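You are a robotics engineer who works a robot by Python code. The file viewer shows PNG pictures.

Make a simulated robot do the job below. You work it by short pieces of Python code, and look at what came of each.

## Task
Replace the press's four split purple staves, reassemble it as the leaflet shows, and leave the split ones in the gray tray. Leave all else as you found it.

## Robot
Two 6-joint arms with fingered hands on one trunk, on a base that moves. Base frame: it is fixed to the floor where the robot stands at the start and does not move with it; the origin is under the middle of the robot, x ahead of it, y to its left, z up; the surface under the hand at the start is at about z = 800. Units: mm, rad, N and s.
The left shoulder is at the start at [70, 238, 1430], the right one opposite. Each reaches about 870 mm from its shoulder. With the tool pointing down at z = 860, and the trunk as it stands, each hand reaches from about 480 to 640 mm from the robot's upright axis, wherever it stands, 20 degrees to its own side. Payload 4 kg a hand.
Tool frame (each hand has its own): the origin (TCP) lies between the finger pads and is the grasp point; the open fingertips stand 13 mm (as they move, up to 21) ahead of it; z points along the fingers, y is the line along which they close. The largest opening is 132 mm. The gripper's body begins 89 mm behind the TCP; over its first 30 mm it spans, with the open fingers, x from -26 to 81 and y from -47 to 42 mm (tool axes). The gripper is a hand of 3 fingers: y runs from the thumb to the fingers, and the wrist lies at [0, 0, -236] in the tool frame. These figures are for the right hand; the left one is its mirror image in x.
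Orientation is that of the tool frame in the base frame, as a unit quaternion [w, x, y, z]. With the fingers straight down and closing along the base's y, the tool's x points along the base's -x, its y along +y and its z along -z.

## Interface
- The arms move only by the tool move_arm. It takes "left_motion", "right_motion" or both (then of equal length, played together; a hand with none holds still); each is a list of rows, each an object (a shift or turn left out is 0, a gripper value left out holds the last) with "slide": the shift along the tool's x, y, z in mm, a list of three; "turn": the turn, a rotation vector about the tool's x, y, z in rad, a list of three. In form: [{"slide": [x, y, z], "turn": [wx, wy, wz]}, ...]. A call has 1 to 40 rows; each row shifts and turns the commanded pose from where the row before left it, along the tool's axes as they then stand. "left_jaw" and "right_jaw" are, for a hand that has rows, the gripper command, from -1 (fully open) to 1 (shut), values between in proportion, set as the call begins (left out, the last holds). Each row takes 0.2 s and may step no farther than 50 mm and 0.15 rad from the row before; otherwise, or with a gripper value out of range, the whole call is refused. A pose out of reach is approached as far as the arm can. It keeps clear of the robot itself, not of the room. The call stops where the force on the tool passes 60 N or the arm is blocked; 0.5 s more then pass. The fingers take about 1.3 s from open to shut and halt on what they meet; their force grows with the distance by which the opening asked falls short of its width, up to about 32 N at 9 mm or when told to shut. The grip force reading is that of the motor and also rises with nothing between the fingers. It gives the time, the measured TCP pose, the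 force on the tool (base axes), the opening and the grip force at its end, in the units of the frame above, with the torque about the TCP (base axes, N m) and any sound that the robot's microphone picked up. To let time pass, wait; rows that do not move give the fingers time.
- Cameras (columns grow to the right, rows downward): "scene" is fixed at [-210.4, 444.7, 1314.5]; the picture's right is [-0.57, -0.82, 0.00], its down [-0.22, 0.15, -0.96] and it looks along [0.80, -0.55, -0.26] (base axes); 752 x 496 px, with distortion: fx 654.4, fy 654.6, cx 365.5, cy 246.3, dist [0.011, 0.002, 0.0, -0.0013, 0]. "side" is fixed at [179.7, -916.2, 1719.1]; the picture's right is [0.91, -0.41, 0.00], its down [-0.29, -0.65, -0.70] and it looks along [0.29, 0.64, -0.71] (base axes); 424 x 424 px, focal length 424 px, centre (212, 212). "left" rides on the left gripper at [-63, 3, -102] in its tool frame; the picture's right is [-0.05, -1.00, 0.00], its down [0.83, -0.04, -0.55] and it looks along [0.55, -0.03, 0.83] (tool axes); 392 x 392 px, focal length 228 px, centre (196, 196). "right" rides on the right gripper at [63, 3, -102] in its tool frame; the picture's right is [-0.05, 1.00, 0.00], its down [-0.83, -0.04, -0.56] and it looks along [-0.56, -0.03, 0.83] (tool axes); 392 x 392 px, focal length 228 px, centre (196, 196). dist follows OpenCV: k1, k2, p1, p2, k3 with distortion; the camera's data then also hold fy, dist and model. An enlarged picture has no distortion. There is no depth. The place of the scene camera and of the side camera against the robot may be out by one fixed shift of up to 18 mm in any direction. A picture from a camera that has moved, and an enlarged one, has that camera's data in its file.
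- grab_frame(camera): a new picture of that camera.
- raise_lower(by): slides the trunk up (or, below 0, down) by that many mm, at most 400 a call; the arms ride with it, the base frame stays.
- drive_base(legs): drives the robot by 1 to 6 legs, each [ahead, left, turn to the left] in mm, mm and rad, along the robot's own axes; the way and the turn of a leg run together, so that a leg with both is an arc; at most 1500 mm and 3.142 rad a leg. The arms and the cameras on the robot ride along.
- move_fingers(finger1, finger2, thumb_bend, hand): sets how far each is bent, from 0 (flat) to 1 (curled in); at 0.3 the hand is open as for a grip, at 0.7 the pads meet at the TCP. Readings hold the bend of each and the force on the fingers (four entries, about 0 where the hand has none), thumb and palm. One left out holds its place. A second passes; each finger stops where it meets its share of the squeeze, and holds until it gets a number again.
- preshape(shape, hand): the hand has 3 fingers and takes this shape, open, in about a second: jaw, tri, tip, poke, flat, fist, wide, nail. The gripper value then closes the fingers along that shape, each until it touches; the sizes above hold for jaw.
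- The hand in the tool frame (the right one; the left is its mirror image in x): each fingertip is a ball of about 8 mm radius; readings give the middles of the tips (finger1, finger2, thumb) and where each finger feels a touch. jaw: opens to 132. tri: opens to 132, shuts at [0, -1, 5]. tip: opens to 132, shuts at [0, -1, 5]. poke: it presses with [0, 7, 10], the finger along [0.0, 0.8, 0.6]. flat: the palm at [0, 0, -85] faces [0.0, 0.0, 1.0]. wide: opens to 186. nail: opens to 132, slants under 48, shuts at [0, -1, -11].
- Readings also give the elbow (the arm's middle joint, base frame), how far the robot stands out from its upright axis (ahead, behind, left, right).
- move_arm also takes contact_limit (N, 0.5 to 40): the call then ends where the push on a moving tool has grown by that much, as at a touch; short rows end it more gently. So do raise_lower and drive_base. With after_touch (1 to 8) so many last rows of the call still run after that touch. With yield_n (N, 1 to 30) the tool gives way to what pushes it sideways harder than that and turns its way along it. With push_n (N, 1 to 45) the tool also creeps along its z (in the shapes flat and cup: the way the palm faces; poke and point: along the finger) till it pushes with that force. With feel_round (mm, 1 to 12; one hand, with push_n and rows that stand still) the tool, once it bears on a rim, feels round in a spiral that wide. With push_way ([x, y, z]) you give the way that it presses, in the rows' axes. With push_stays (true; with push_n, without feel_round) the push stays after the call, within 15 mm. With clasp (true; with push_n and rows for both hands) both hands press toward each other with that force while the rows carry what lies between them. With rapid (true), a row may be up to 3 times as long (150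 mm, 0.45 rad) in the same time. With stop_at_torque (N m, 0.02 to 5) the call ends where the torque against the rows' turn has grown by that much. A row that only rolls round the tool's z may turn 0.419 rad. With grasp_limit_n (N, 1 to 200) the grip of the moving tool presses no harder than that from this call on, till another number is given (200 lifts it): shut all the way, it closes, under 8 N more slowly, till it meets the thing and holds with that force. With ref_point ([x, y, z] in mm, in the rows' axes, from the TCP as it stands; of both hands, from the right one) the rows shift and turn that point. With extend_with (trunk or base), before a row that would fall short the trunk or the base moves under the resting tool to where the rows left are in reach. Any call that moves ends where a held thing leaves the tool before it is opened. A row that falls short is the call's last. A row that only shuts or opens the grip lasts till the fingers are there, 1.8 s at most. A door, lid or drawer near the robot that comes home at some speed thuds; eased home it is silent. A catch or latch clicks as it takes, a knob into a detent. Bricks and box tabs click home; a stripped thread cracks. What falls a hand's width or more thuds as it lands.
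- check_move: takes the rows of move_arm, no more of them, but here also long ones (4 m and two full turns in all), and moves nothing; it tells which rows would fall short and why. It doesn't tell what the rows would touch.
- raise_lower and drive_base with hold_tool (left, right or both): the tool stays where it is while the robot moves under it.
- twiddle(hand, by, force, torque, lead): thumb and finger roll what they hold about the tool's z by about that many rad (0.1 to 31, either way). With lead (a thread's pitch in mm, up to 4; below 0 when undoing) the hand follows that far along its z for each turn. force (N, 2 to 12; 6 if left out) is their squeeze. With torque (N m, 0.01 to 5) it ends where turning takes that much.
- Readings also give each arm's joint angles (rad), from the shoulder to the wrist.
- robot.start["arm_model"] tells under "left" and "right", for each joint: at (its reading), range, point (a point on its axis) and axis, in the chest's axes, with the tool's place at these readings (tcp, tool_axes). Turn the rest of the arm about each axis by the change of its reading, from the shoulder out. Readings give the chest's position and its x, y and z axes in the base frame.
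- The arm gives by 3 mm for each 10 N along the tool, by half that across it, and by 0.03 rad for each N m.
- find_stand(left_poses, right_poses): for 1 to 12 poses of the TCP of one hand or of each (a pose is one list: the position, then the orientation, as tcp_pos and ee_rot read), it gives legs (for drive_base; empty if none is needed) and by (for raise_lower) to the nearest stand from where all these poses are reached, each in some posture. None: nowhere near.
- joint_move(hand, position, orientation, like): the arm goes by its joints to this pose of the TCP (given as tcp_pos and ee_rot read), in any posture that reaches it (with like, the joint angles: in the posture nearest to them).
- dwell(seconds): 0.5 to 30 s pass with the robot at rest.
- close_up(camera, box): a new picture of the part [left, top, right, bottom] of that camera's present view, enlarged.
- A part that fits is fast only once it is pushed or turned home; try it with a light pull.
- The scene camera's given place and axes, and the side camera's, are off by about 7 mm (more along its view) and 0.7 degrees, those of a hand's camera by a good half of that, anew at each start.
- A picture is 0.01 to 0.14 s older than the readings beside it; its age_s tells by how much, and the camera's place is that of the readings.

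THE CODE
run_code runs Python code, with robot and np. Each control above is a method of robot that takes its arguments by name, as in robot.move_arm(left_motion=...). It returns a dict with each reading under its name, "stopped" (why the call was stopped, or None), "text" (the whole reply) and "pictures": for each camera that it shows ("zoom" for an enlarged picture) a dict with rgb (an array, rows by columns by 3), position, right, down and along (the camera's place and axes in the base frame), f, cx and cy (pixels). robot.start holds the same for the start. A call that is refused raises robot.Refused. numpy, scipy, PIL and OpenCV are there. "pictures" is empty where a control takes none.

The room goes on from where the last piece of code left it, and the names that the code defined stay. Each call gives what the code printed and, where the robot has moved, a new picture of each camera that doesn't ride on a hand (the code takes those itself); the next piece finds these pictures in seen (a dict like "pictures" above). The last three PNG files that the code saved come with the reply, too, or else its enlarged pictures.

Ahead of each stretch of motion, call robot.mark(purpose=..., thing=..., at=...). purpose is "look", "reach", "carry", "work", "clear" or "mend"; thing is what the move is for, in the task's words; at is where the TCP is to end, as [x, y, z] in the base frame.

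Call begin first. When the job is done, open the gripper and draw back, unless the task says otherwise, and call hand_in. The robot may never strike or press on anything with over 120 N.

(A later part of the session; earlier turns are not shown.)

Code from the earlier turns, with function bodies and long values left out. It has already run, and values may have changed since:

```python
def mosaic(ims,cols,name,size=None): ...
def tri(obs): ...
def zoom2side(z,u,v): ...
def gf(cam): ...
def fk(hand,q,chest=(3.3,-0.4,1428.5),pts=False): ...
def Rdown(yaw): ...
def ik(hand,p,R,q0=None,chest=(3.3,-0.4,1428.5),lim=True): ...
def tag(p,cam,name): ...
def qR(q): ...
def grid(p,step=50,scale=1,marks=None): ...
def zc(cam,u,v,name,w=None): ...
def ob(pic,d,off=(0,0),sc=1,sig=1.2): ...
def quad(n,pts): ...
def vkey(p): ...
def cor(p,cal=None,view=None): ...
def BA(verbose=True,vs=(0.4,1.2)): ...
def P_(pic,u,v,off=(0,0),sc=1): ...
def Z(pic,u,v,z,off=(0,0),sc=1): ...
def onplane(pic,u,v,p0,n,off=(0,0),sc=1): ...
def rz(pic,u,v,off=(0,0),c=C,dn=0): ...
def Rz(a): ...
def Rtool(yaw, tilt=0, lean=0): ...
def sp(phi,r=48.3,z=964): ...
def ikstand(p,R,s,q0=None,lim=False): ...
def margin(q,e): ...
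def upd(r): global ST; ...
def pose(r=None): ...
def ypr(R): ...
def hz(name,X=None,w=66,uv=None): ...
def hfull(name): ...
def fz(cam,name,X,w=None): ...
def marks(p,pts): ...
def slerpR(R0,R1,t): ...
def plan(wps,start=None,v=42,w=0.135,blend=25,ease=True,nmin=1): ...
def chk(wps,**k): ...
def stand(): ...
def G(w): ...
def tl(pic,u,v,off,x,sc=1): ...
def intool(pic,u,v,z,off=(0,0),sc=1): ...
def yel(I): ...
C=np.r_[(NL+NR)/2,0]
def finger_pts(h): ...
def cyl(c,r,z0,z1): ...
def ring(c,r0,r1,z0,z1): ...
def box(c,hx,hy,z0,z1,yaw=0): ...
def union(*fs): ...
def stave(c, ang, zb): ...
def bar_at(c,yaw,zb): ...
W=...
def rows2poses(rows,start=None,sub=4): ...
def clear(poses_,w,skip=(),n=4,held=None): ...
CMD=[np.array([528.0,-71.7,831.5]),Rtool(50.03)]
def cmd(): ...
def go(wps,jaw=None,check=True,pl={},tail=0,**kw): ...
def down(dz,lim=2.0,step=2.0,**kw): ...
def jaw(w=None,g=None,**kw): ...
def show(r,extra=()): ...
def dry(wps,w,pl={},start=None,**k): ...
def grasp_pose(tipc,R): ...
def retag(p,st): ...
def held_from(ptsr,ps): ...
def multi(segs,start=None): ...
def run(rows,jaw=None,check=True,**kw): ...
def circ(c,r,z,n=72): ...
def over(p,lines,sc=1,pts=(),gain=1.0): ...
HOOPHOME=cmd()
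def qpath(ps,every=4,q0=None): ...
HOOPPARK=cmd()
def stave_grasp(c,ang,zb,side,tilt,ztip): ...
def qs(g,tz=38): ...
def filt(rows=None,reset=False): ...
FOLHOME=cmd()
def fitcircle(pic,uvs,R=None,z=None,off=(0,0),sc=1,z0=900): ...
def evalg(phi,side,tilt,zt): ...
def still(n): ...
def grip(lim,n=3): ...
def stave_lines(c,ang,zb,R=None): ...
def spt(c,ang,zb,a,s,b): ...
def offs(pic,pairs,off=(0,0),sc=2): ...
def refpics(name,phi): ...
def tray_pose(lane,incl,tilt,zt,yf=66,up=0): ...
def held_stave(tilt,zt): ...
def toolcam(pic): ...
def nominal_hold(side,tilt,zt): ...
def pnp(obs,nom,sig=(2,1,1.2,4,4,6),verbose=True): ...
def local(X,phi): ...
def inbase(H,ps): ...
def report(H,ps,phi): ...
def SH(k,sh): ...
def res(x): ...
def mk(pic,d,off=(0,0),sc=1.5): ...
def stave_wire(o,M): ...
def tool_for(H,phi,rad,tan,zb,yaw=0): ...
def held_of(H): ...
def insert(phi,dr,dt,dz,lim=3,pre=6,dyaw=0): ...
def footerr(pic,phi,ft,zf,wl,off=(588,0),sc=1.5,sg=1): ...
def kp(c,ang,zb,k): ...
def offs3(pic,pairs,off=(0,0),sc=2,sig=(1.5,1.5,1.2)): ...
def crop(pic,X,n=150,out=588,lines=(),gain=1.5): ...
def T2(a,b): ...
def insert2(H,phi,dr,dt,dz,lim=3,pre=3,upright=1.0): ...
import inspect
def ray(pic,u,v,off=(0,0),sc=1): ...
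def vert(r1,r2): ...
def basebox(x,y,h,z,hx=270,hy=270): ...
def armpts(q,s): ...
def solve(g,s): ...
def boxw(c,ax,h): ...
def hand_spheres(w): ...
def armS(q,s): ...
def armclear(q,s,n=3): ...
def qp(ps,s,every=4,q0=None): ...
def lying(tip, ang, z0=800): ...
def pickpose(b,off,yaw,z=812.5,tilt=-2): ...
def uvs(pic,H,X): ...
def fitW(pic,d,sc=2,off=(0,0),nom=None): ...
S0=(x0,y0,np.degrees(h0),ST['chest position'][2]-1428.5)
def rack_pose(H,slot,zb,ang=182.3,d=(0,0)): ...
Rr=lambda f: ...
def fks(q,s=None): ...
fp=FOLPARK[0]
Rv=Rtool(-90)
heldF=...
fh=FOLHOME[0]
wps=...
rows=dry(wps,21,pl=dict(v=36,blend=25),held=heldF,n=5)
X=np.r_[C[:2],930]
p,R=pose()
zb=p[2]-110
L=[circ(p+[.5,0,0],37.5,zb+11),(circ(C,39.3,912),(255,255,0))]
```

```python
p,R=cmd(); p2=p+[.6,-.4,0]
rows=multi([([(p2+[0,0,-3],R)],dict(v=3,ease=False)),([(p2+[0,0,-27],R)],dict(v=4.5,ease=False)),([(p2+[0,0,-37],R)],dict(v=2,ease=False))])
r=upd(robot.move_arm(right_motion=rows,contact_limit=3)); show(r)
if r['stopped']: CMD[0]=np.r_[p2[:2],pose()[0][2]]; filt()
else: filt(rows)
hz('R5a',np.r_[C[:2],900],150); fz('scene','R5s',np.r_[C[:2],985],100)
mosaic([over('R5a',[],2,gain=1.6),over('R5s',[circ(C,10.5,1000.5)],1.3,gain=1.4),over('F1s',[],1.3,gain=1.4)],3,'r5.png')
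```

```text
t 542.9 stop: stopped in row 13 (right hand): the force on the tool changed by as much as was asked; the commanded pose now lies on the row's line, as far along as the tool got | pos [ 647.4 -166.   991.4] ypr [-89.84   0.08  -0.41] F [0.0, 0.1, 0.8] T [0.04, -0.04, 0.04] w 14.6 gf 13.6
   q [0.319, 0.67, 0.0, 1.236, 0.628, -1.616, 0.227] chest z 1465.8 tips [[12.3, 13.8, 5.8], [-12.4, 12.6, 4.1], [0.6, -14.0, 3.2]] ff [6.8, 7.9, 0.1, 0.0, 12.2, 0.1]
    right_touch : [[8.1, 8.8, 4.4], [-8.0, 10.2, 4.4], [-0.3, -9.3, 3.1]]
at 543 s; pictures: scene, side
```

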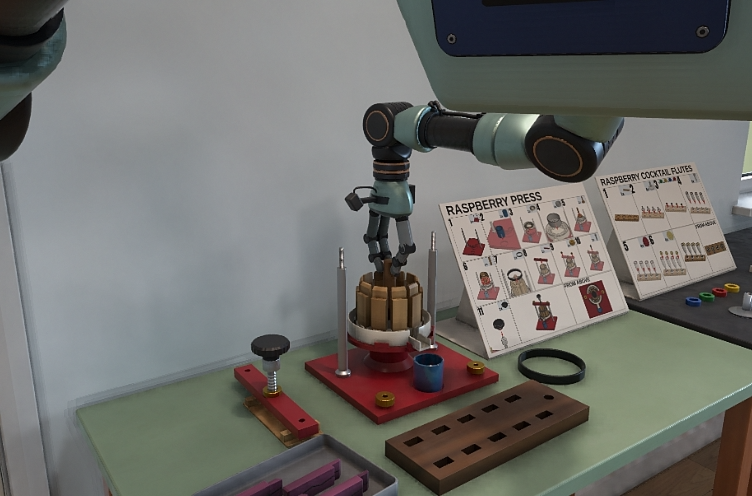

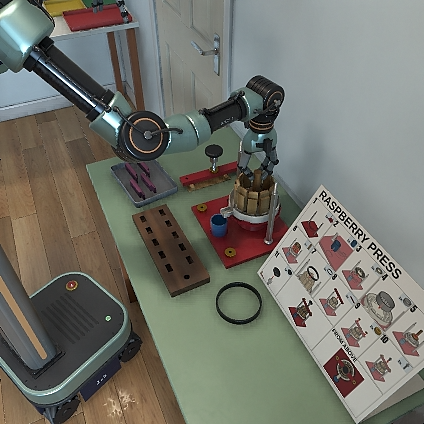

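```python
robot.mark(purpose='clear',thing='follower',at=[648,-167,1030])
W['stem']=cyl(C,10.6,884,1000.5)
p,R=cmd()
rows=multi([(None,2),([(np.array([647.5,-167,1030.]),Rv)],dict(v=14))])
run(rows,jaw=G(34))
hp=HOOPPARK[0]
wps=[(np.array([556,-180,1032.]),Rv),(np.array([538,-285,972.]),Rv),(np.array([498,-385,900.]),Rv),(np.r_[hp[:2],846],Rv)]
rows=dry(wps,123,pl=dict(v=36,blend=25),n=5); print(qp(rows2poses(rows,cmd()),S0,8))
t=robot.check_move(right_motion=rows)['text']; print(t[:300])
hz('R6a',np.r_[C[:2],930],150); fz('scene','R6s',np.r_[C[:2],975],100)
mosaic([over('R6a',[],2,gain=1.6),over('R6s',[circ(C,10.5,1000.5)],1.3,gain=1.4)],2,'r6.png')
```

```text
t 545.4 stop: None | pos [ 648.2 -167.9 1030. ] ypr [-89.84   0.08  -0.24] F [0.1, 0.3, -0.4] T [-0.02, 0.03, -0.02] w 35.0 gf 0.1
   q [0.325, 0.721, 0.0, 1.328, 0.681, -1.703, 0.271] chest z 1465.8 tips [[12.0, 24.5, 4.9], [-12.1, 26.0, 5.0], [-0.7, -25.4, 3.8]] ff [0.0, 0.0, 0.0, 0.1, 0.0, 0.0]
   rows 6 err [ 0.7 -0.9  0. ]
13 rows [(14.5, 'stem', 'f1tip', 14), (18.8, 'postR', 'f2tip', 21), (19.7, 'hoop', 'thtip', 52), (20.0, 's234', 'f1tip', 20), (24.2, 's270', 'f1tip', 21)]
[[ 647.72 -167.28 1030.      0.35    0.71    0.      1.28    0.67   -1.7     0.25    0.    138.1 ]
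 [ 601.62 -173.67 1031.      0.14    0.83    0.      1.51    0.82   -1.67    0.39    0.    174.5 ]
 [ 551.61 -205.64 1017.35   -0.17    1.06    0.      1.66    1.05   -1.45    0.52    0.    192.4 ]
 [ 541.45 -264.86  983.5    -0.32    1.15    0.      1.54    1.16   -1.24    0.4     0.    166.  ]
 [ 523.9  -320.26  946.61   -0.41    1.15    0.      1.39    1.24   -1.1     0.25    0.    156.2 ]
 [ 502.64 -373.07  907.72   -0.41    1.08    0.      1.19    1.27   -1.02    0.04    0.    156.3 ]
 [ 487.85 -397.1   857.32   -0.26    0.94    0.      0.94    1.19   -0.99   -0.17    0.    156.5 ]]
every row is in reach
right fingertips at the last pose, as now bent (base frame): [[509.0, -388.0, 841.0], [509.0, -412.0, 841.0], [458.0, -400.0, 842.0]]
at 545 s; pictures: scene, side, r6.png
```

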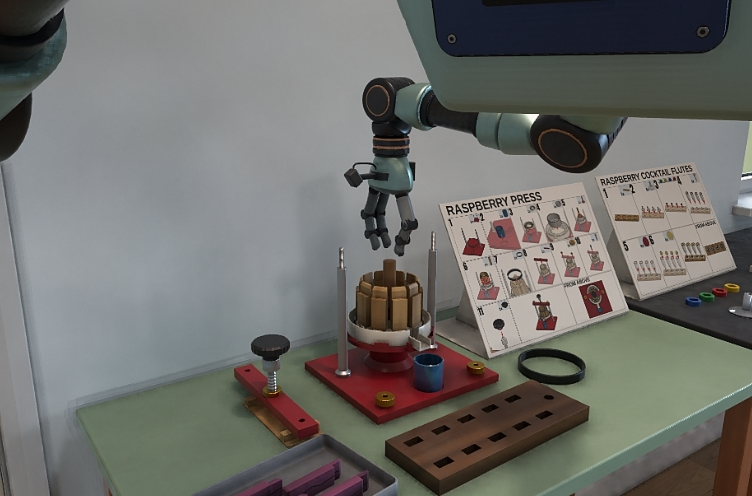

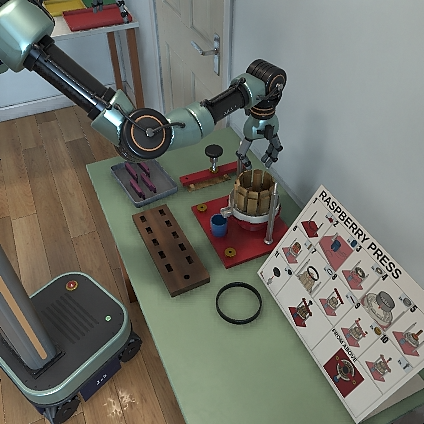

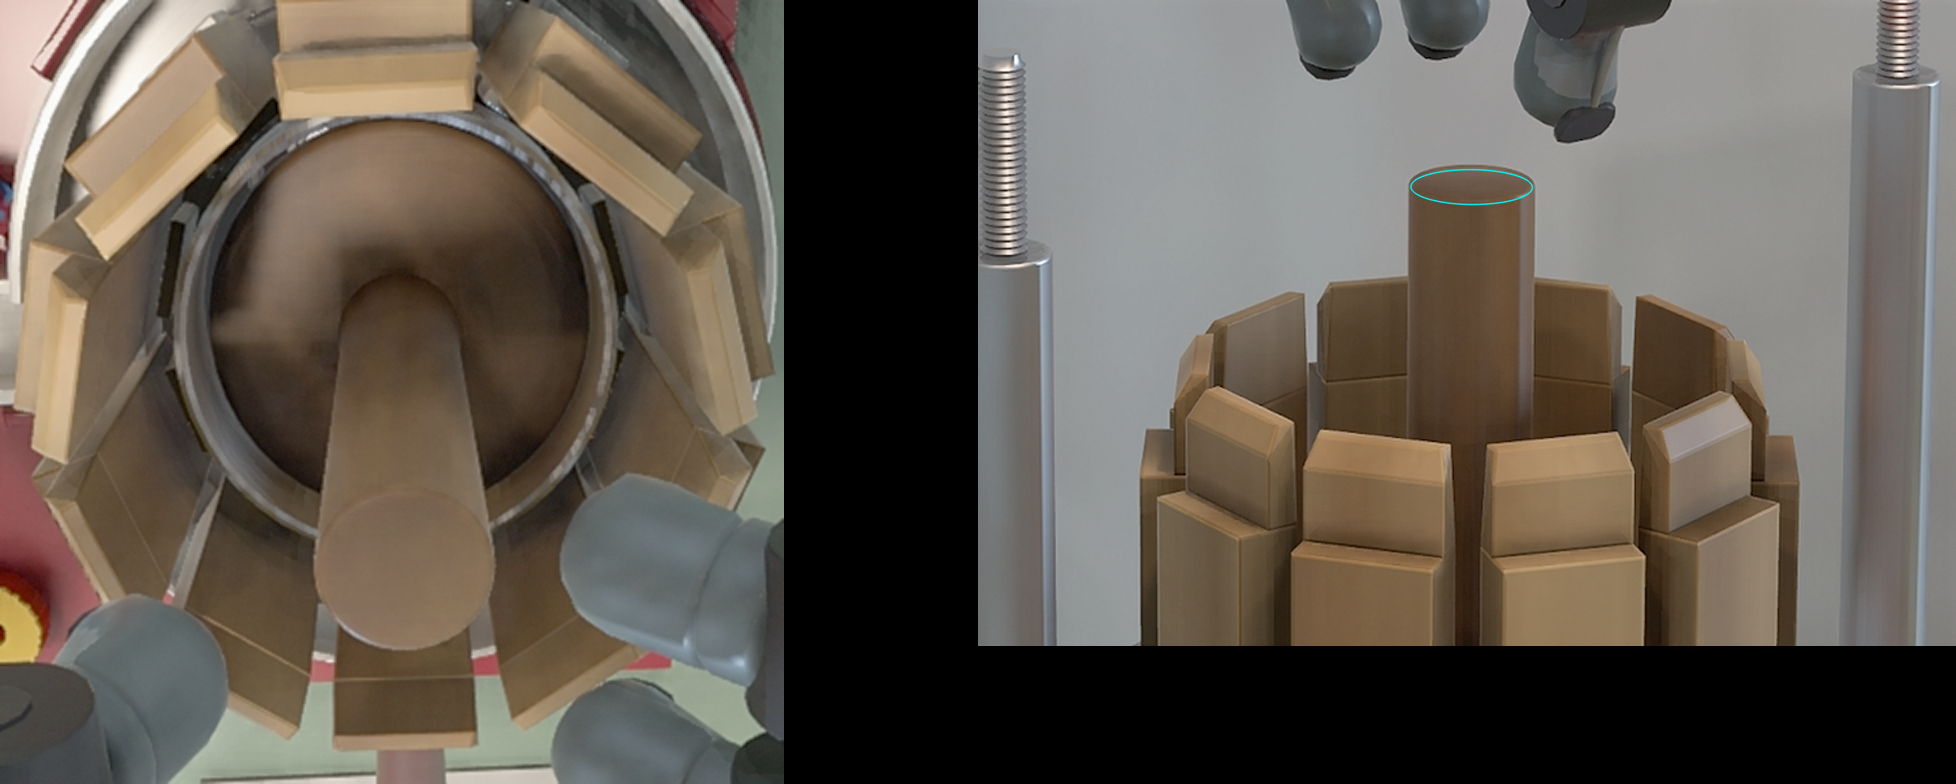

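```python
robot.mark(purpose='reach',thing='hoop',at=list(map(float,hp)))
run(rows,jaw=G(123))
hfull('R7'); X=np.r_[hp[:2],815]
fz('scene','R7s',X,125); fz('side','R7d',X,66)
L=[circ(hp,57.5,816.5),circ(hp,53.2,816.5),circ(hp,57.5,800.5)]
mosaic([over('R7',L,2,gain=1.4),over('R7s',L,1.2,gain=1.4),over('R7d',L,1.6,gain=1.4)],3,'r7.png')
```

```text
t 548.5 stop: None | pos [ 483.8 -399.4  846.9] ypr [-90.32   0.24   0.08] F [0.2, 0.0, 0.3] T [0.0, -0.03, 0.0] w 122.4 gf 0.0
   q [-0.269, 0.918, 0.0, 0.929, 1.192, -0.972, -0.176] chest z 1466.4 tips [[12.4, 68.9, 5.0], [-12.3, 69.9, 5.4], [0.0, -69.8, 3.6]] ff [0.0, 0.0, 0.1, 0.0, 0.0, 0.1]
   rows 13 err [-1.36  0.9   0.9 ]
at 548 s; pictures: scene, side
```

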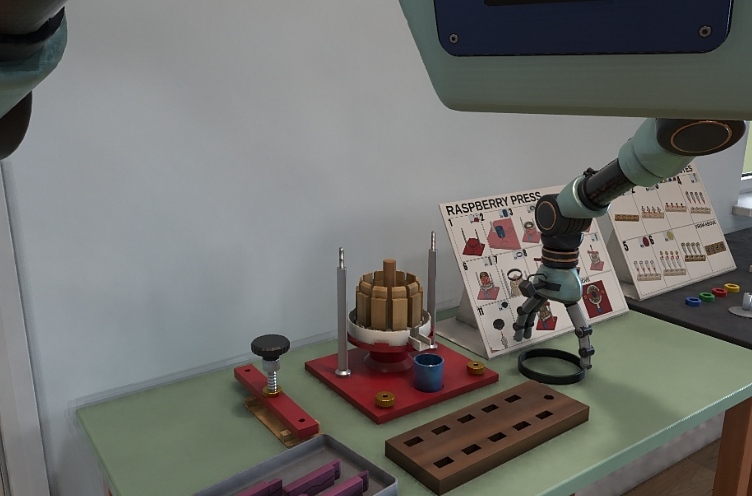

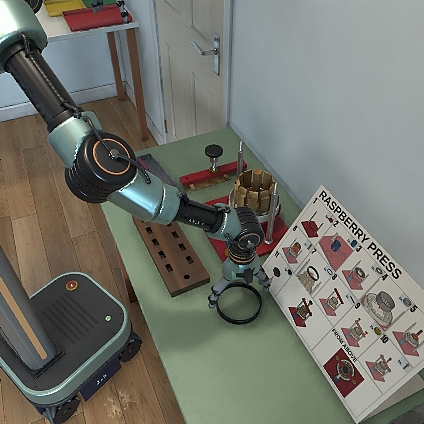

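View /workdir/runs/start0/r7.png

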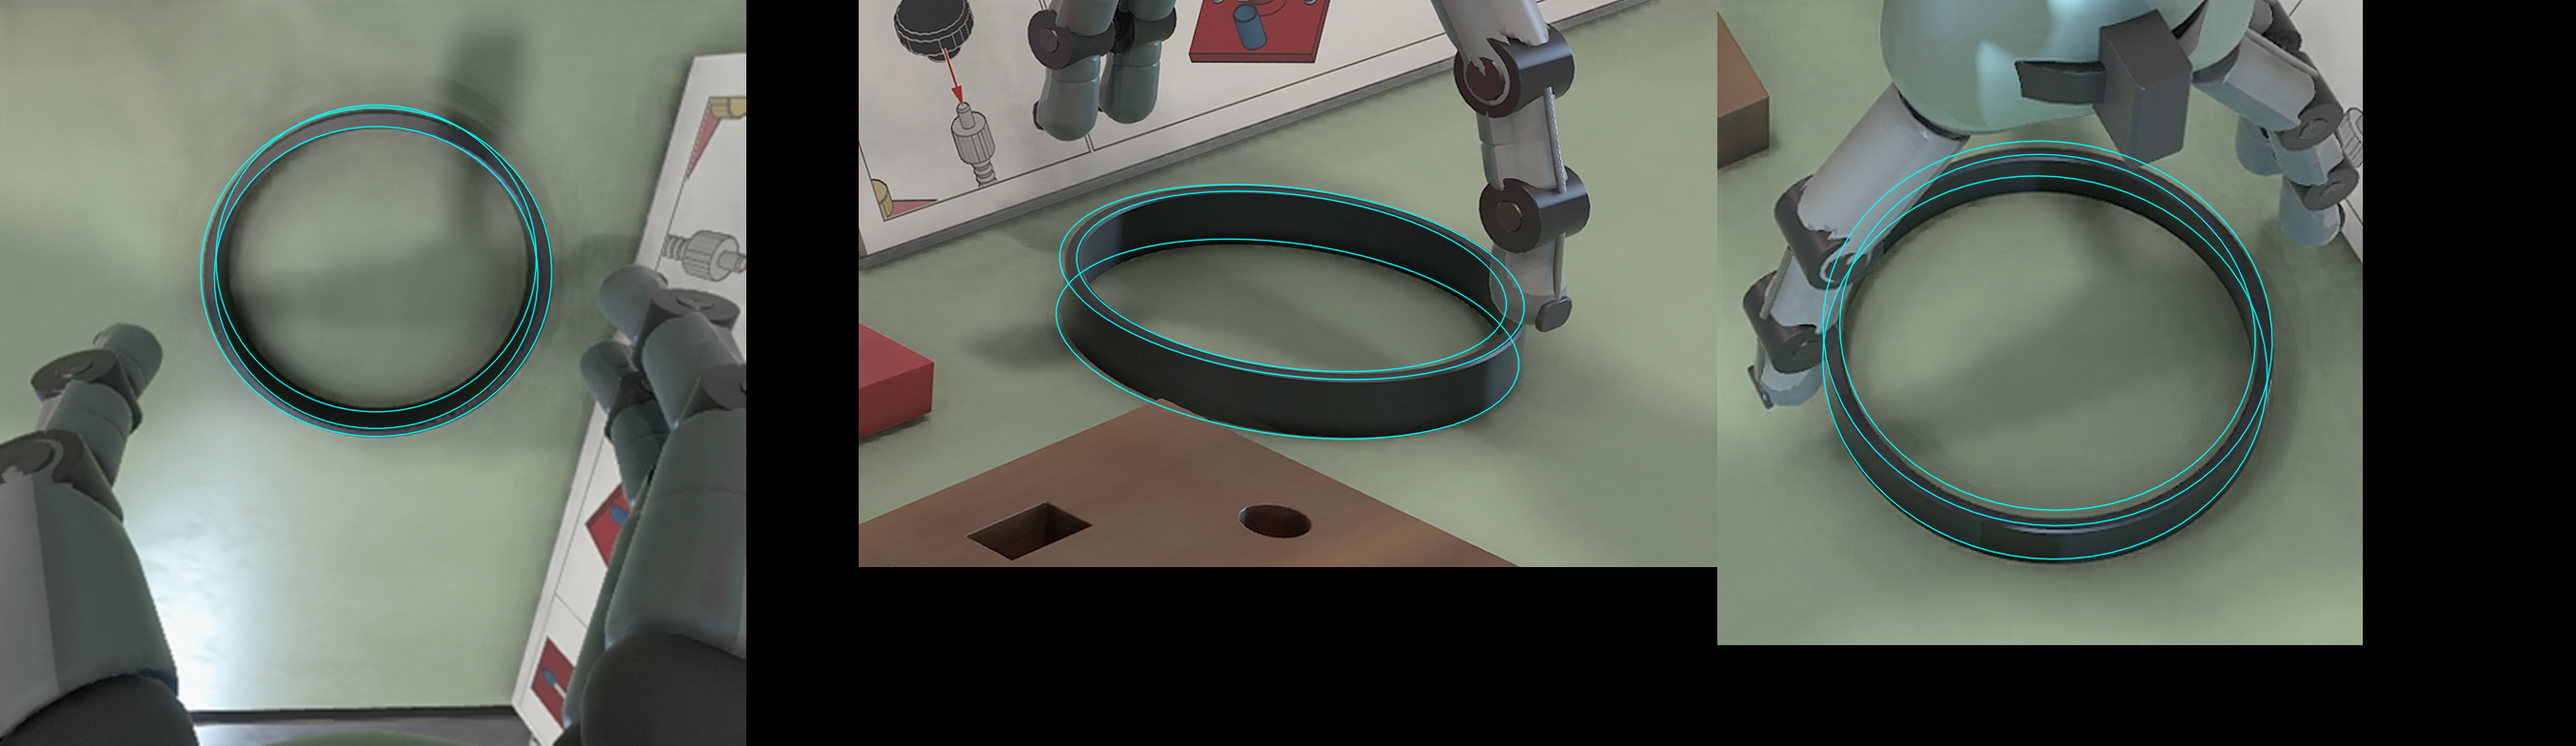

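```python
g_=(np.array([hp[0]-.3,hp[1]-.8,815.2]),Rv)
go([(g_[0]+[0,0,18],Rv),g_],pl=dict(v=10,blend=5))
grip(16,3)
W.pop('hoop',None)
p,R=cmd(); hc=np.array([hp[0],hp[1]-.8])
heldH=held_from([[hc[0]+55.3*np.cos(a),hc[1]+55.3*np.sin(a),z,2.5] for a in np.linspace(0,6.28,60) for z in (803,814)],(p,R))
hh=HOOPHOME[0]
wps=[(p+[0,2,45],Rv),(np.array([498,-385,900.]),Rv),(np.array([538,-285,972.]),Rv),(np.array([553,-182,1034.]),Rv),(np.array([648.2,-167.3,1034.]),Rv)]
rows=dry(wps,112,pl=dict(v=34,blend=25),n=6,held=heldH,skip=('table',)); print(qp(rows2poses(rows,cmd()),S0,8))
t=robot.check_move(right_motion=rows)['text']; print(t[:300])
hfull('R8'); mosaic([over('R8',[circ(hc,57.5,816.5),circ(hc,53.2,816.5)],2,gain=1.4)],1,'r8.png')
```

```text
t 549.8 stop: None | pos [ 484.9 -402.6  815.9] ypr [-89.84  -0.16   0.49] F [0.1, 0.0, -0.4] T [0.02, 0.01, 0.0] w 122.4 gf 0.1
   q [-0.106, 0.824, 0.0, 0.714, 1.103, -0.955, -0.314] chest z 1466.4 tips [[12.4, 68.9, 5.0], [-12.3, 69.9, 5.4], [0.0, -69.8, 3.6]] ff [0.0, 0.0, 0.0, 0.1, 0.0, 0.1]
   rows 5 err [ 0.04 -1.5   0.7 ]
t 551.2 stop: None | pos [ 484.9 -402.6  816.3] ypr [-89.84  -0.32   0.49] F [-0.5, 0.1, 0.0] T [0.0, 0.06, -0.04] w 107.0 gf 16.7
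   q [-0.106, 0.824, 0.0, 0.714, 1.101, -0.956, -0.312] chest z 1466.4 tips [[11.2, 61.0, 4.7], [-11.9, 60.8, 4.8], [-0.2, -64.2, 4.9]] ff [7.8, 7.1, 0.0, 0.0, 15.2, 0.1]
    right_mean force : [0.18, 0.06, 0.0]
    right_touch : [[10.8, 54.9, 5.4], [-10.5, 55.8, 4.4], [1.1, -58.4, 2.0]]
15 rows [(16.8, 'leaflet', 'f2tip', 0), (18.5, 'stem', 'held', 47), (21.6, 's198', 'held', 37), (22.0, 's234', 'held', 37), (25.0, 'postR', 'f2', 35), (29.7, 's270', 'f1tip', 36)]
[[ 484.89 -402.07  815.79   -0.05    0.82    0.      0.64    1.1    -0.96   -0.36    0.    152.7 ]
 [ 486.55 -398.48  858.51   -0.27    0.94    0.      0.94    1.2    -0.99   -0.17    0.    158.4 ]
 [ 504.09 -369.64  910.84   -0.41    1.09    0.      1.21    1.27   -1.02    0.06    0.    155.9 ]
 [ 523.77 -320.57  946.39   -0.41    1.15    0.      1.39    1.24   -1.1     0.25    0.    156.1 ]
 [ 540.1  -269.82  981.08   -0.33    1.16    0.      1.53    1.17   -1.22    0.39    0.    165.5 ]
 [ 548.09 -215.69 1013.72   -0.21    1.1     0.      1.65    1.08   -1.4     0.51    0.    189.1 ]
 [ 583.66 -177.27 1034.      0.05    0.9     0.      1.59    0.9    -1.64    0.45    0.    190.  ]
 [ 637.18 -169.   1034.      0.3     0.74    0.      1.34    0.71   -1.71    0.28    0.    148.1 ]]
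every row is in reach
right fingertips at the last pose, as now bent (base frame): [[708.0, -155.0, 1029.0], [708.0, -179.0, 1029.0], [583.0, -167.0, 1028.0]]
at 551 s; pictures: scene, side, r8.png
```

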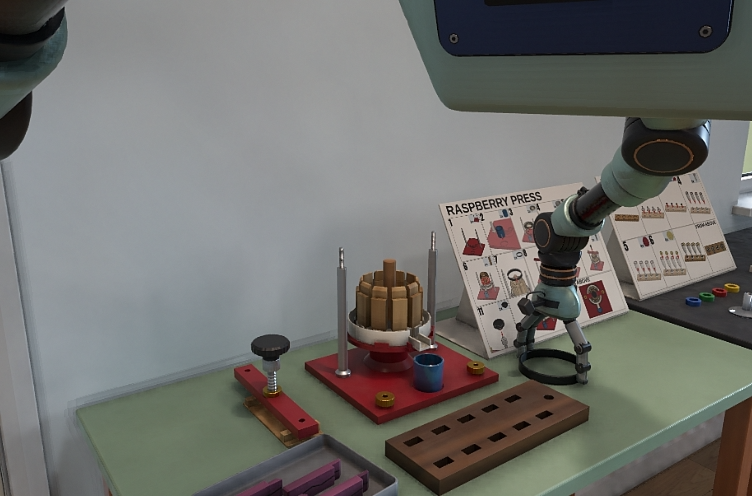

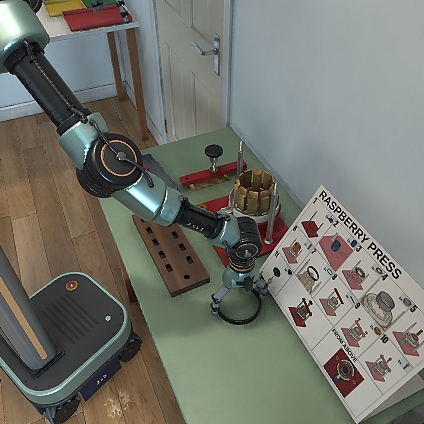

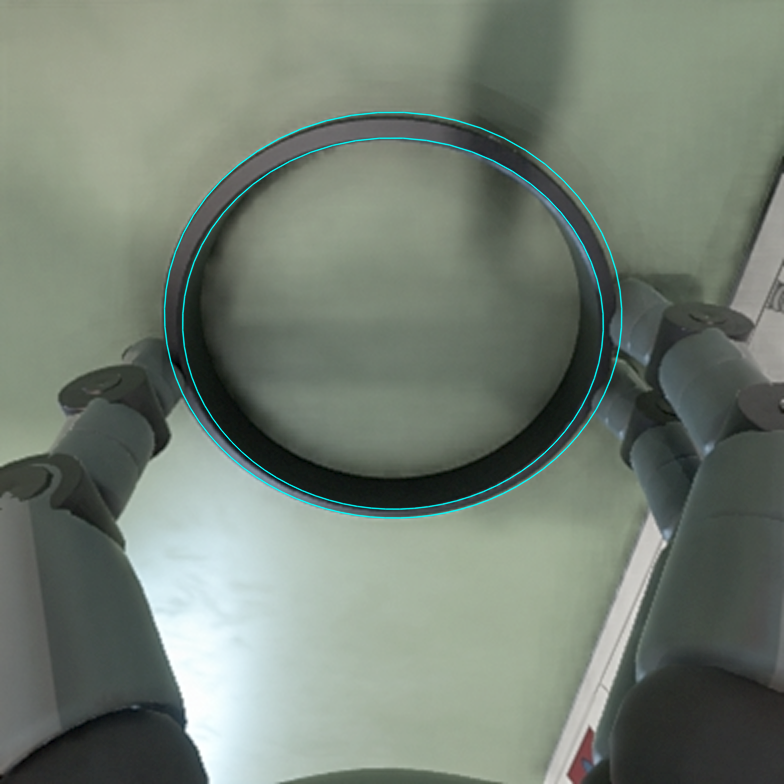

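```python
robot.mark(purpose='carry',thing='hoop',at=list(map(float,hh)))
HH=held_from([[hc[0],hc[1],800.5,0]],pose())[0,:3]; print(HH)
go([wps[0]],pl=dict(v=16))
hfull('R9'); p,R=pose(); c_=p+R@HH
fz('scene','R9s',c_,125)
L=[circ(c_,57.5,c_[2]+16),circ(c_,53.2,c_[2]+16),circ(c_,57.5,c_[2])]
mosaic([over('R9',L[:2],2,gain=1.4),over('R9s',L,1.3,gain=1.4)],2,'r9.png')
```

```text
[ 1.59  0.4  15.79]
t 552.4 stop: None | pos [ 485.3 -399.   859.8] ypr [-90.08  -0.08  -0.08] F [0.0, 0.4, -1.7] T [-0.04, -0.04, 0.01] w 106.5 gf 16.6
   q [-0.332, 0.963, 0.0, 1.009, 1.218, -0.967, -0.124] chest z 1466.4 tips [[11.2, 61.0, 4.7], [-11.9, 60.8, 4.8], [-0.2, -64.2, 4.9]] ff [8.3, 7.8, 0.0, 0.0, 16.1, 0.0]
    right_touch : [[11.1, 54.6, 4.9], [-10.9, 54.7, 4.8], [-0.1, -58.4, 2.3]]
   rows 4 err [ 0.41  1.07 -0.99]
at 552 s; pictures: scene, side, r9.png
```

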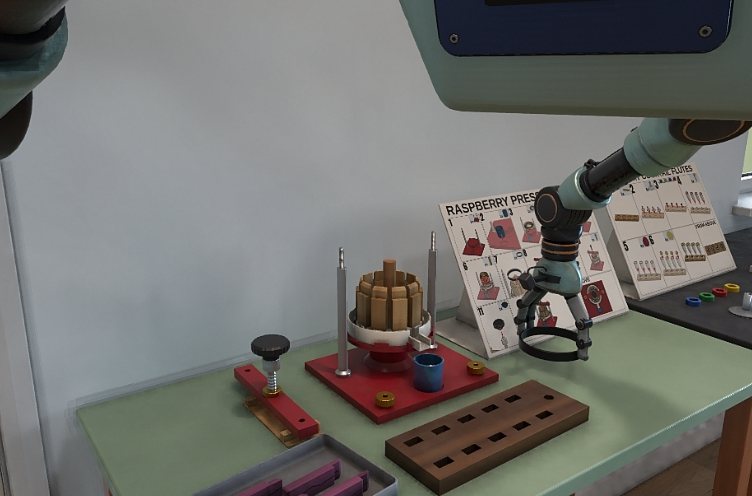

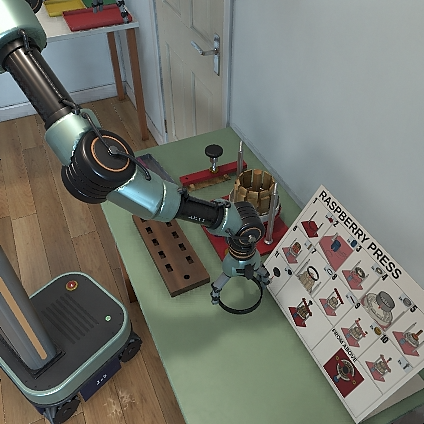

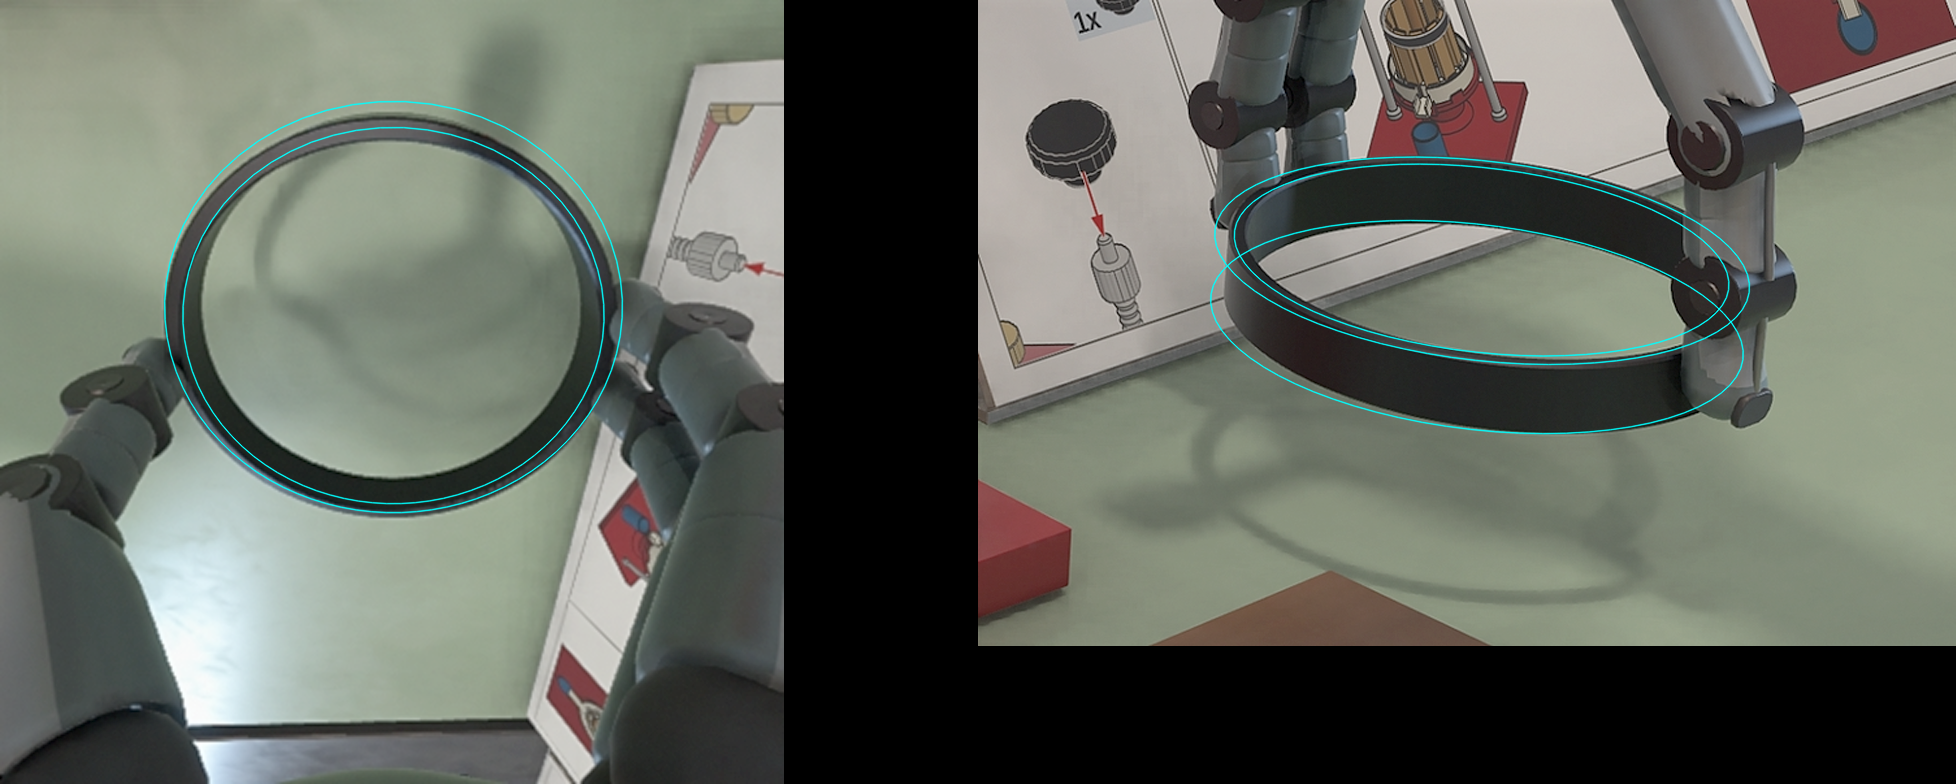

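```python
HH=np.array([0,0.2,15.2])
wps2=wps[1:]+[(np.array([648.2,-167.2,991.]),Rv)]
rows=multi([(wps[1:],dict(v=34,blend=25)),(wps2[-1:],dict(v=14))])
print(clear(rows2poses(rows,cmd()),112,held=heldH,n=4))
run(rows)
hfull('R10'); X=np.r_[C[:2],975]; fz('scene','R10s',X,90); fz('side','R10d',X,60)
p,R=pose(); c_=p+R@HH; print(c_,cmd()[0])
L=[circ(c_,57.5,c_[2]+16),circ(c_,57.5,c_[2]),(circ(C,48.3,969.5),(255,255,0))]
mosaic([over('R10',L,2,gain=1.5),over('R10s',L,1.2,gain=1.5),over('R10d',L,1.8,gain=1.5)],3,'r10.png')
```

```text
[(5.1, 's234', 'held', 72), (5.2, 's162', 'held', 72), (5.2, 's198', 'held', 72), (5.2, 's270', 'held', 72)]
t 553.7 stop: stopped in row 5 (right hand): the held thing left the tool; the commanded pose is now the measured one | pos [ 510.  -357.3  919.7] ypr [-90.     0.08  -0.24] F [-0.3, -0.7, 0.2] T [0.05, 0.04, 0.0] w 69.9 gf 0.1
   q [-0.466, 1.14, 0.0, 1.3, 1.281, -1.004, 0.143] chest z 1466.5 tips [[12.0, 38.2, 4.5], [-12.2, 39.3, 5.7], [-0.6, -49.0, 4.2]] ff [0.1, 0.0, 0.0, 0.1, 0.0, 0.0]
   rows 18 err [-138.2 -190.1  -71.3]
[ 510.26 -357.28  904.5 ] [ 510.  -357.3  919.7]
at 554 s; pictures: scene, side
```

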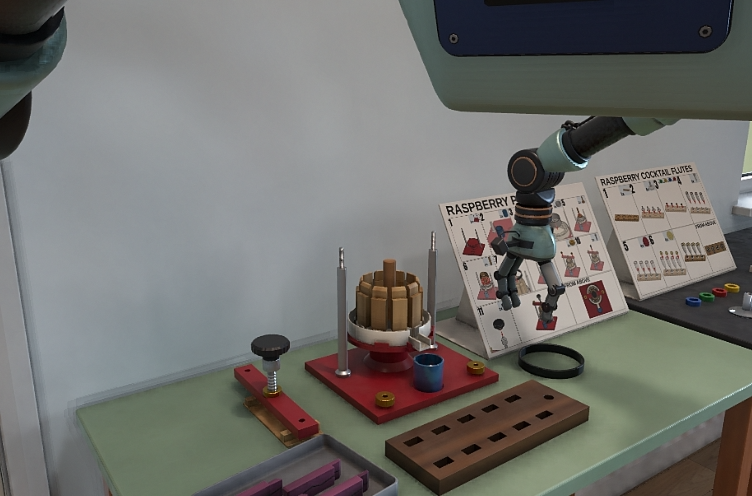

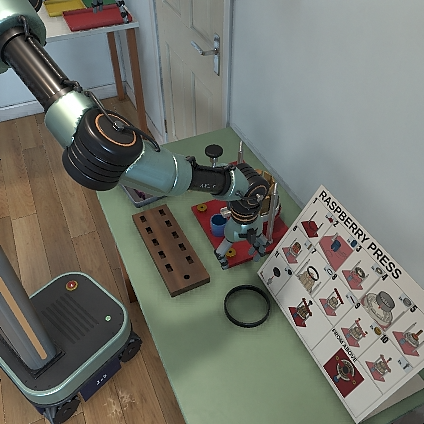

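View /workdir/runs/start0/r10.png

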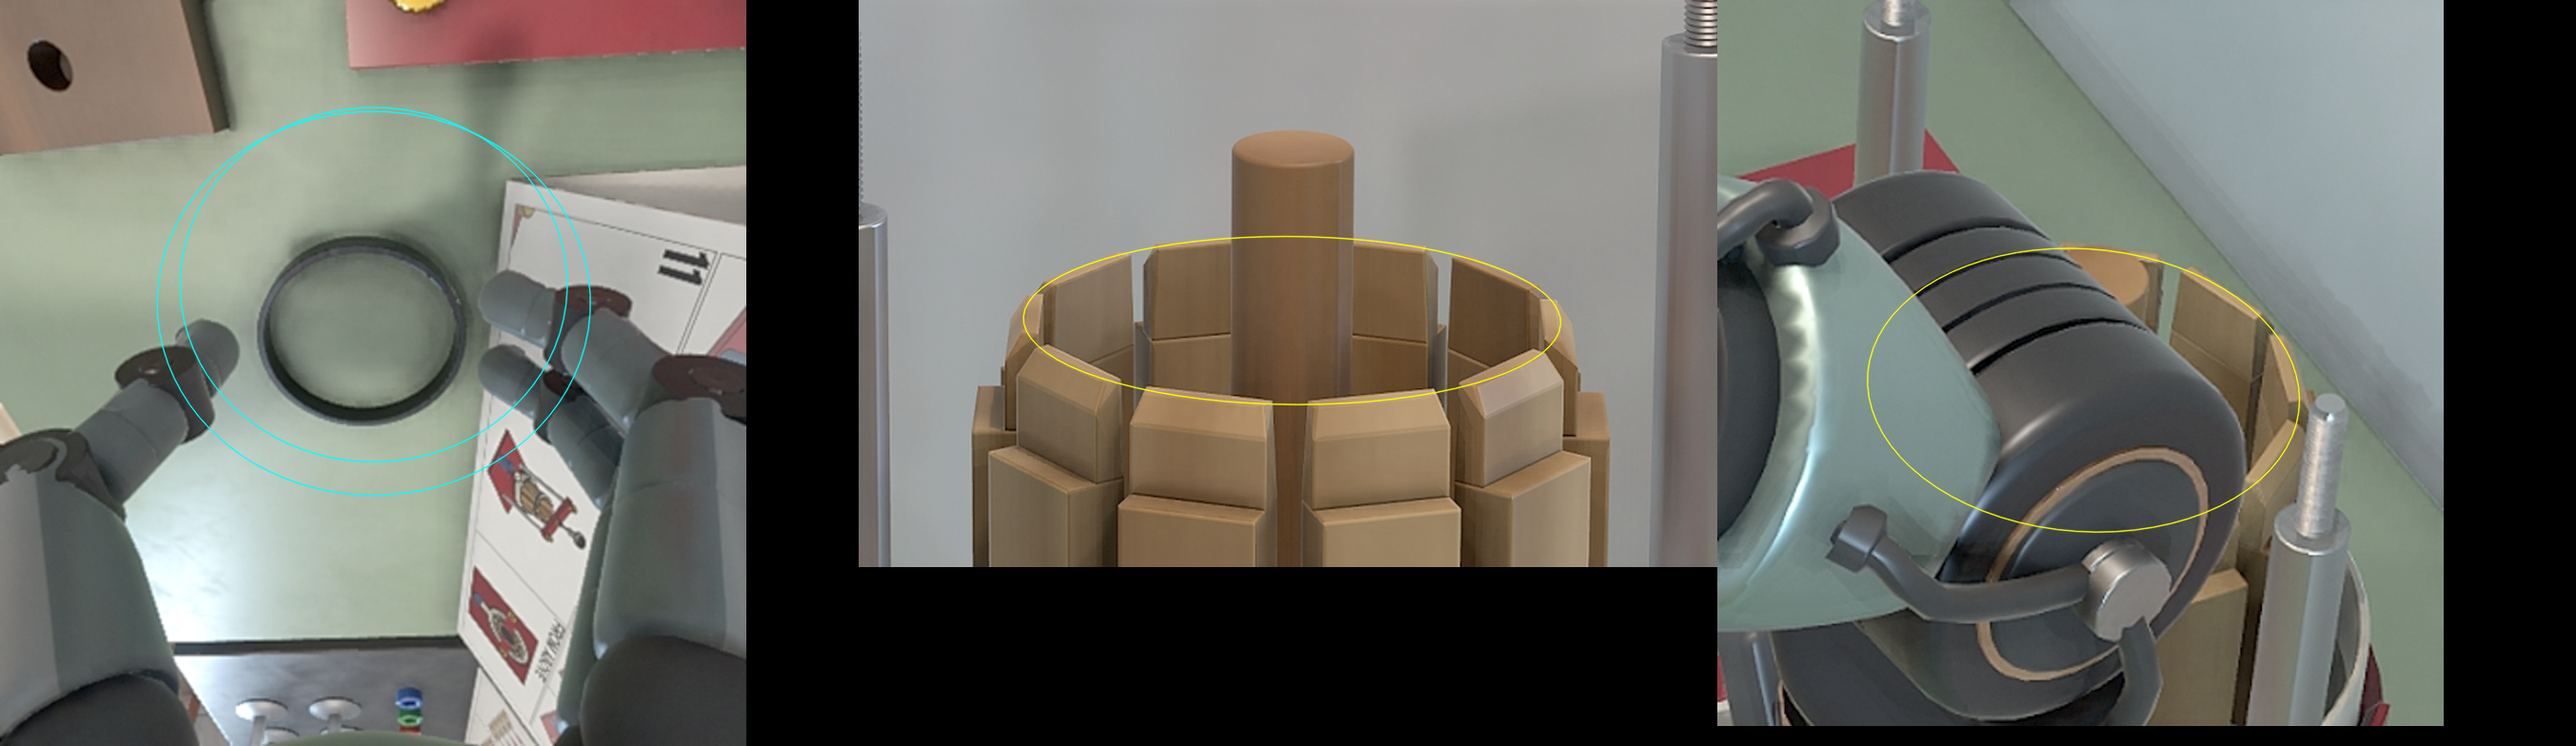

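```python
print('\n'.join(l for l in ST['text'].split('\n') if not l.startswith('left')))
hz('R11a',uv=(190,173),w=140); X=np.array([503,-420,810.])
fz('scene','R11s',X,110); fz('side','R11d',X,66)
mosaic([over('R11a',[],2,gain=1.5),over('R11s',[],1.2,gain=1.5),over('R11d',[],1.8,gain=1.5)],3,'r11.png')
import glob,os
print(os.getcwd(),os.listdir('.')[:50])
```

```text
clock: 553.7
right_tcp_pos: [510.0, -357.3, 919.7]
right_ee_rot: [0.001, 0.707, 0.707, 0.002]
right_ft_force: [-0.3, -0.7, 0.2]
right_ft_torque: [0.05, 0.04, 0.0]
right_grip_width: 69.9
right_finger_force: 0.1
right_shape: tip
right_bend: [0.52, 0.51, 0.47]
right_finger forces: [0.1, 0.0, 0.0, 0.1, 0.0, 0.0]
right_fingertips: [[12.0, 38.2, 4.5], [-12.2, 39.3, 5.7], [-0.6, -49.0, 4.2]]
right_joint angles: [-0.466, 1.14, 0.0, 1.3, 1.281, -1.004, 0.143]
right_elbow: [242.0, -365.3, 1332.0]
right joints allow a turn about the tool's z of: [2.793, -3.142]
trunk travel left (down, up): [-912.0, 28.0]
robot x, y, heading: [-16.5, 101.8, 0.438]
stands out: [743.0, 271.0, 318.0, 682.0]
chest position: [-10.3, 97.1, 1466.5]
chest axes: [[0.9074, 0.4203, -0.002], [-0.4202, 0.9074, 0.0019], [0.0026, -0.0009, 1.0]]
stopped in row 5 (right hand): the held thing left the tool; the commanded pose is now the measured one
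/workdir/runs/start0 ['r3.png', 'now.json', '.link', 'r1.png', 'q12.png', 'r8.png', '.new', 'q5.png', 'a.png', '.mark', 'c.png', 'q17.png', 'r6.png', '.shown', 'q16.png', 'q15.png', 'q20.png', 'd.png', 'r7.png', 'r5.png', 'q3.png', 'q6.png', 'q18.png', 'q7.png', 'printed.txt', 'q14.png', 'q21.png', 'r4.png', 'r9.png', 'q11.png', 'r2.png', 'pics', 'q10.png', 'q19.png', 'r10.png', 'r11.png', 'q8.png', 'q9.png', 'b.png', 'q4.png']
at 556 s; pictures: none, as the robot has not moved
```

View /workdir/runs/start0/r11.png

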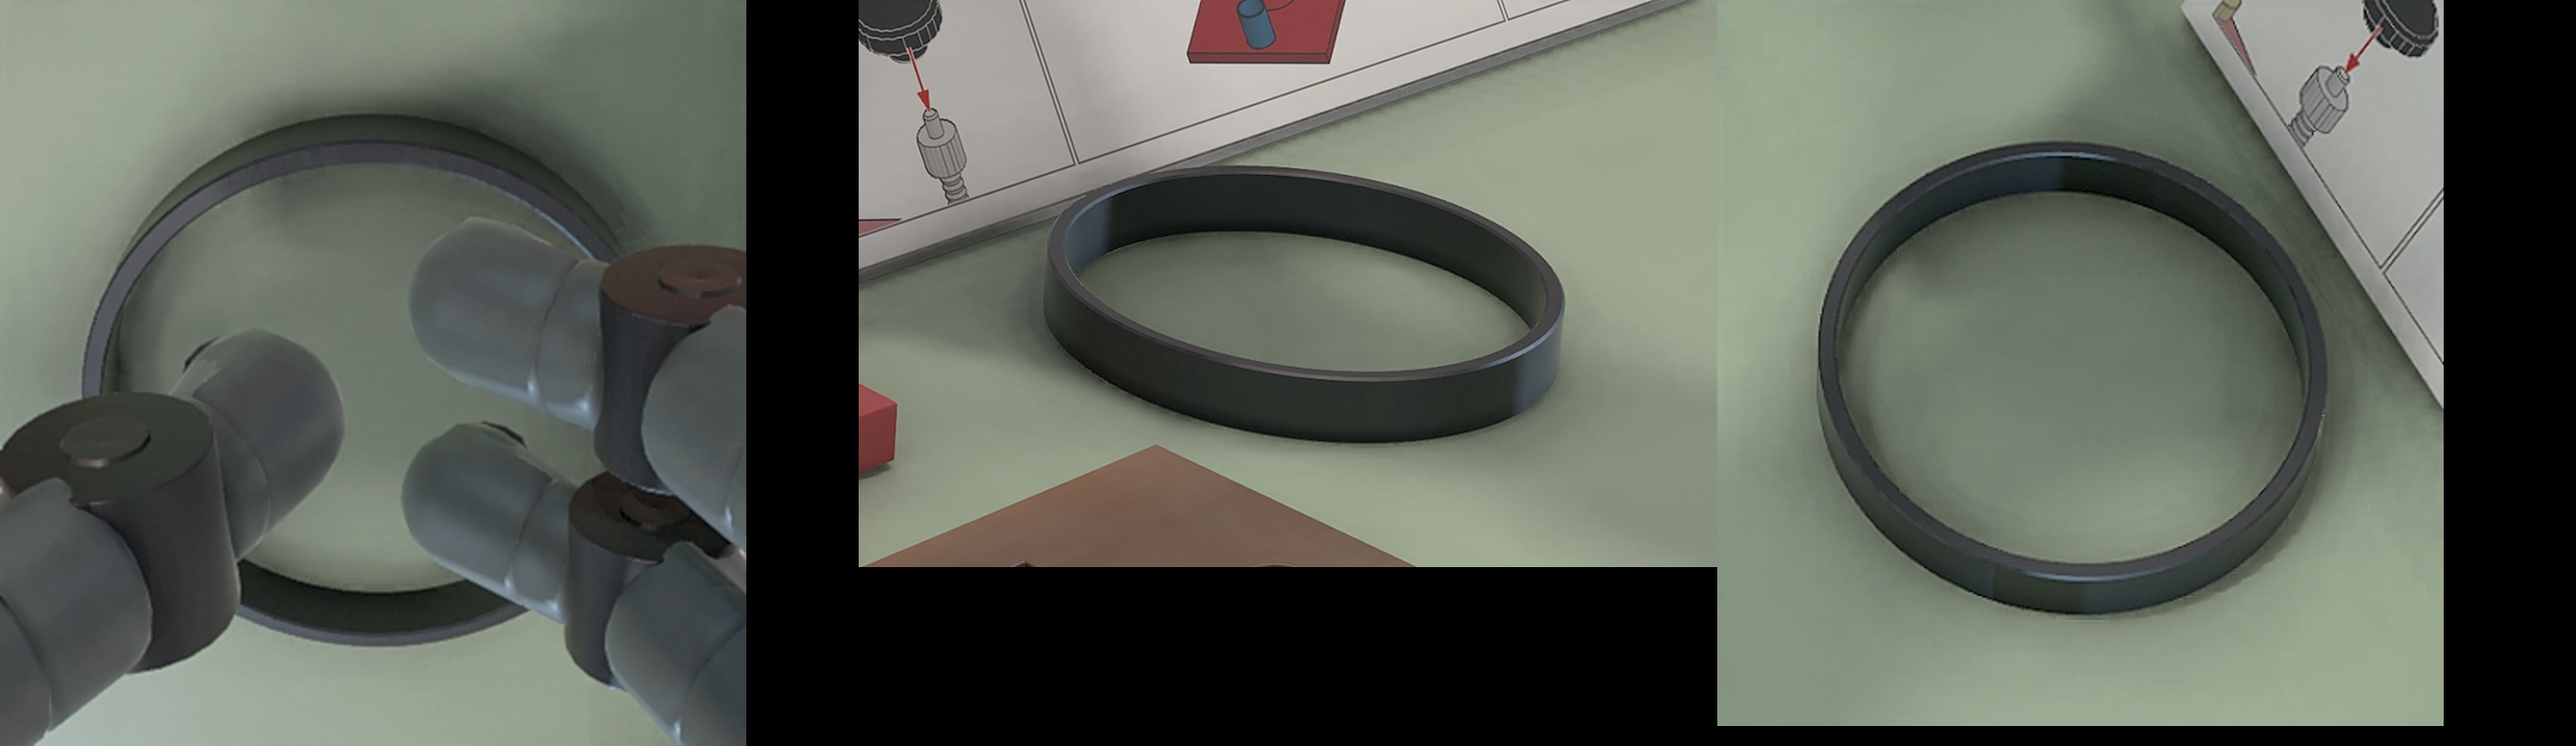

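```python
k=2706/2576
c1,e1=fitcircle('R11d',[(u*k,v*k) for u,v in [(1819,345),(2060,142),(2326,372),(1880,215),(2250,220)]],R=57.5,z=816.5,off=(1804,0),sc=1.8)
c2,e2=fitcircle('R11s',[(u*k,v*k) for u,v in [(1048,245),(1250,167),(1564,300),(1400,184),(1360,381)]],R=57.5,z=816.5,off=(902,0),sc=1.2)
c3,e3=fitcircle('R11a',[(u*k,v*k) for u,v in [(83,385),(380,141),(385,646),(150,240),(560,205)]],R=57.5,z=816.5,sc=2)
print(c1,e1,c2,e2,c3,e3)
hc=(c1[:2]+c2[:2]+c3[:2])/3
W['hoop']=ring(hc,53.2,57.5,800.5,816.5) if len(inspect.signature(ring).parameters)==5 else None
print('leaflet foot',[Z('R11d',u*k,v*k,801,(1804,0),1.8).round(1) for u,v in [(2183,8),(2440,405)]])
for yaw in (-50,-40,-30):
    g_=(np.r_[hc,814.],Rtool(yaw)); print(yaw,clear([(g_[0]+[0,0,z],g_[1]) for z in (0,15,30,60)],126,skip=('table',)),solve(g_,S0))
```

```text
[ 499.11 -419.75   57.5   816.5 ] 0.8858184140929808 [ 498.58 -417.31   57.5   816.5 ] 1.1342336142767593 [ 501.71 -417.56   57.5   816.5 ] 1.5377372719094424
leaflet foot [array([ 575. , -334.8,  801. ]), array([ 575. , -457.3,  801. ])]
-50 [(4.4, 'hoop', 'thtip', 0), (4.9, 'leaflet', 'f2tip', 0), (62.9, 'redbase', 'f1', 0), (77.2, 'nutR', 'f1', 0)] (array([ 0.27,  0.79,  0.  ,  0.19, -2.09,  0.91,  1.79]), np.float64(0.7136351457162607))
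-40 [(4.4, 'hoop', 'thtip', 0), (11.1, 'leaflet', 'f2tip', 0), (56.1, 'redbase', 'f1tip', 0), (70.1, 'nutR', 'f1', 0)] (array([ 0.27,  0.79,  0.  ,  0.19, -2.09,  0.91,  1.62]), np.float64(0.7065124099678392))
-30 [(4.4, 'hoop', 'thtip', 0), (18.7, 'leaflet', 'f2tip', 0), (50.7, 'redbase', 'f1tip', 0), (65.5, 'nutR', 'f1tip', 1)] (array([ 0.27,  0.79,  0.  ,  0.19, -2.09,  0.91,  1.45]), np.float64(0.6987838839032253))
at 556 s; pictures: none, as the robot has not moved
```

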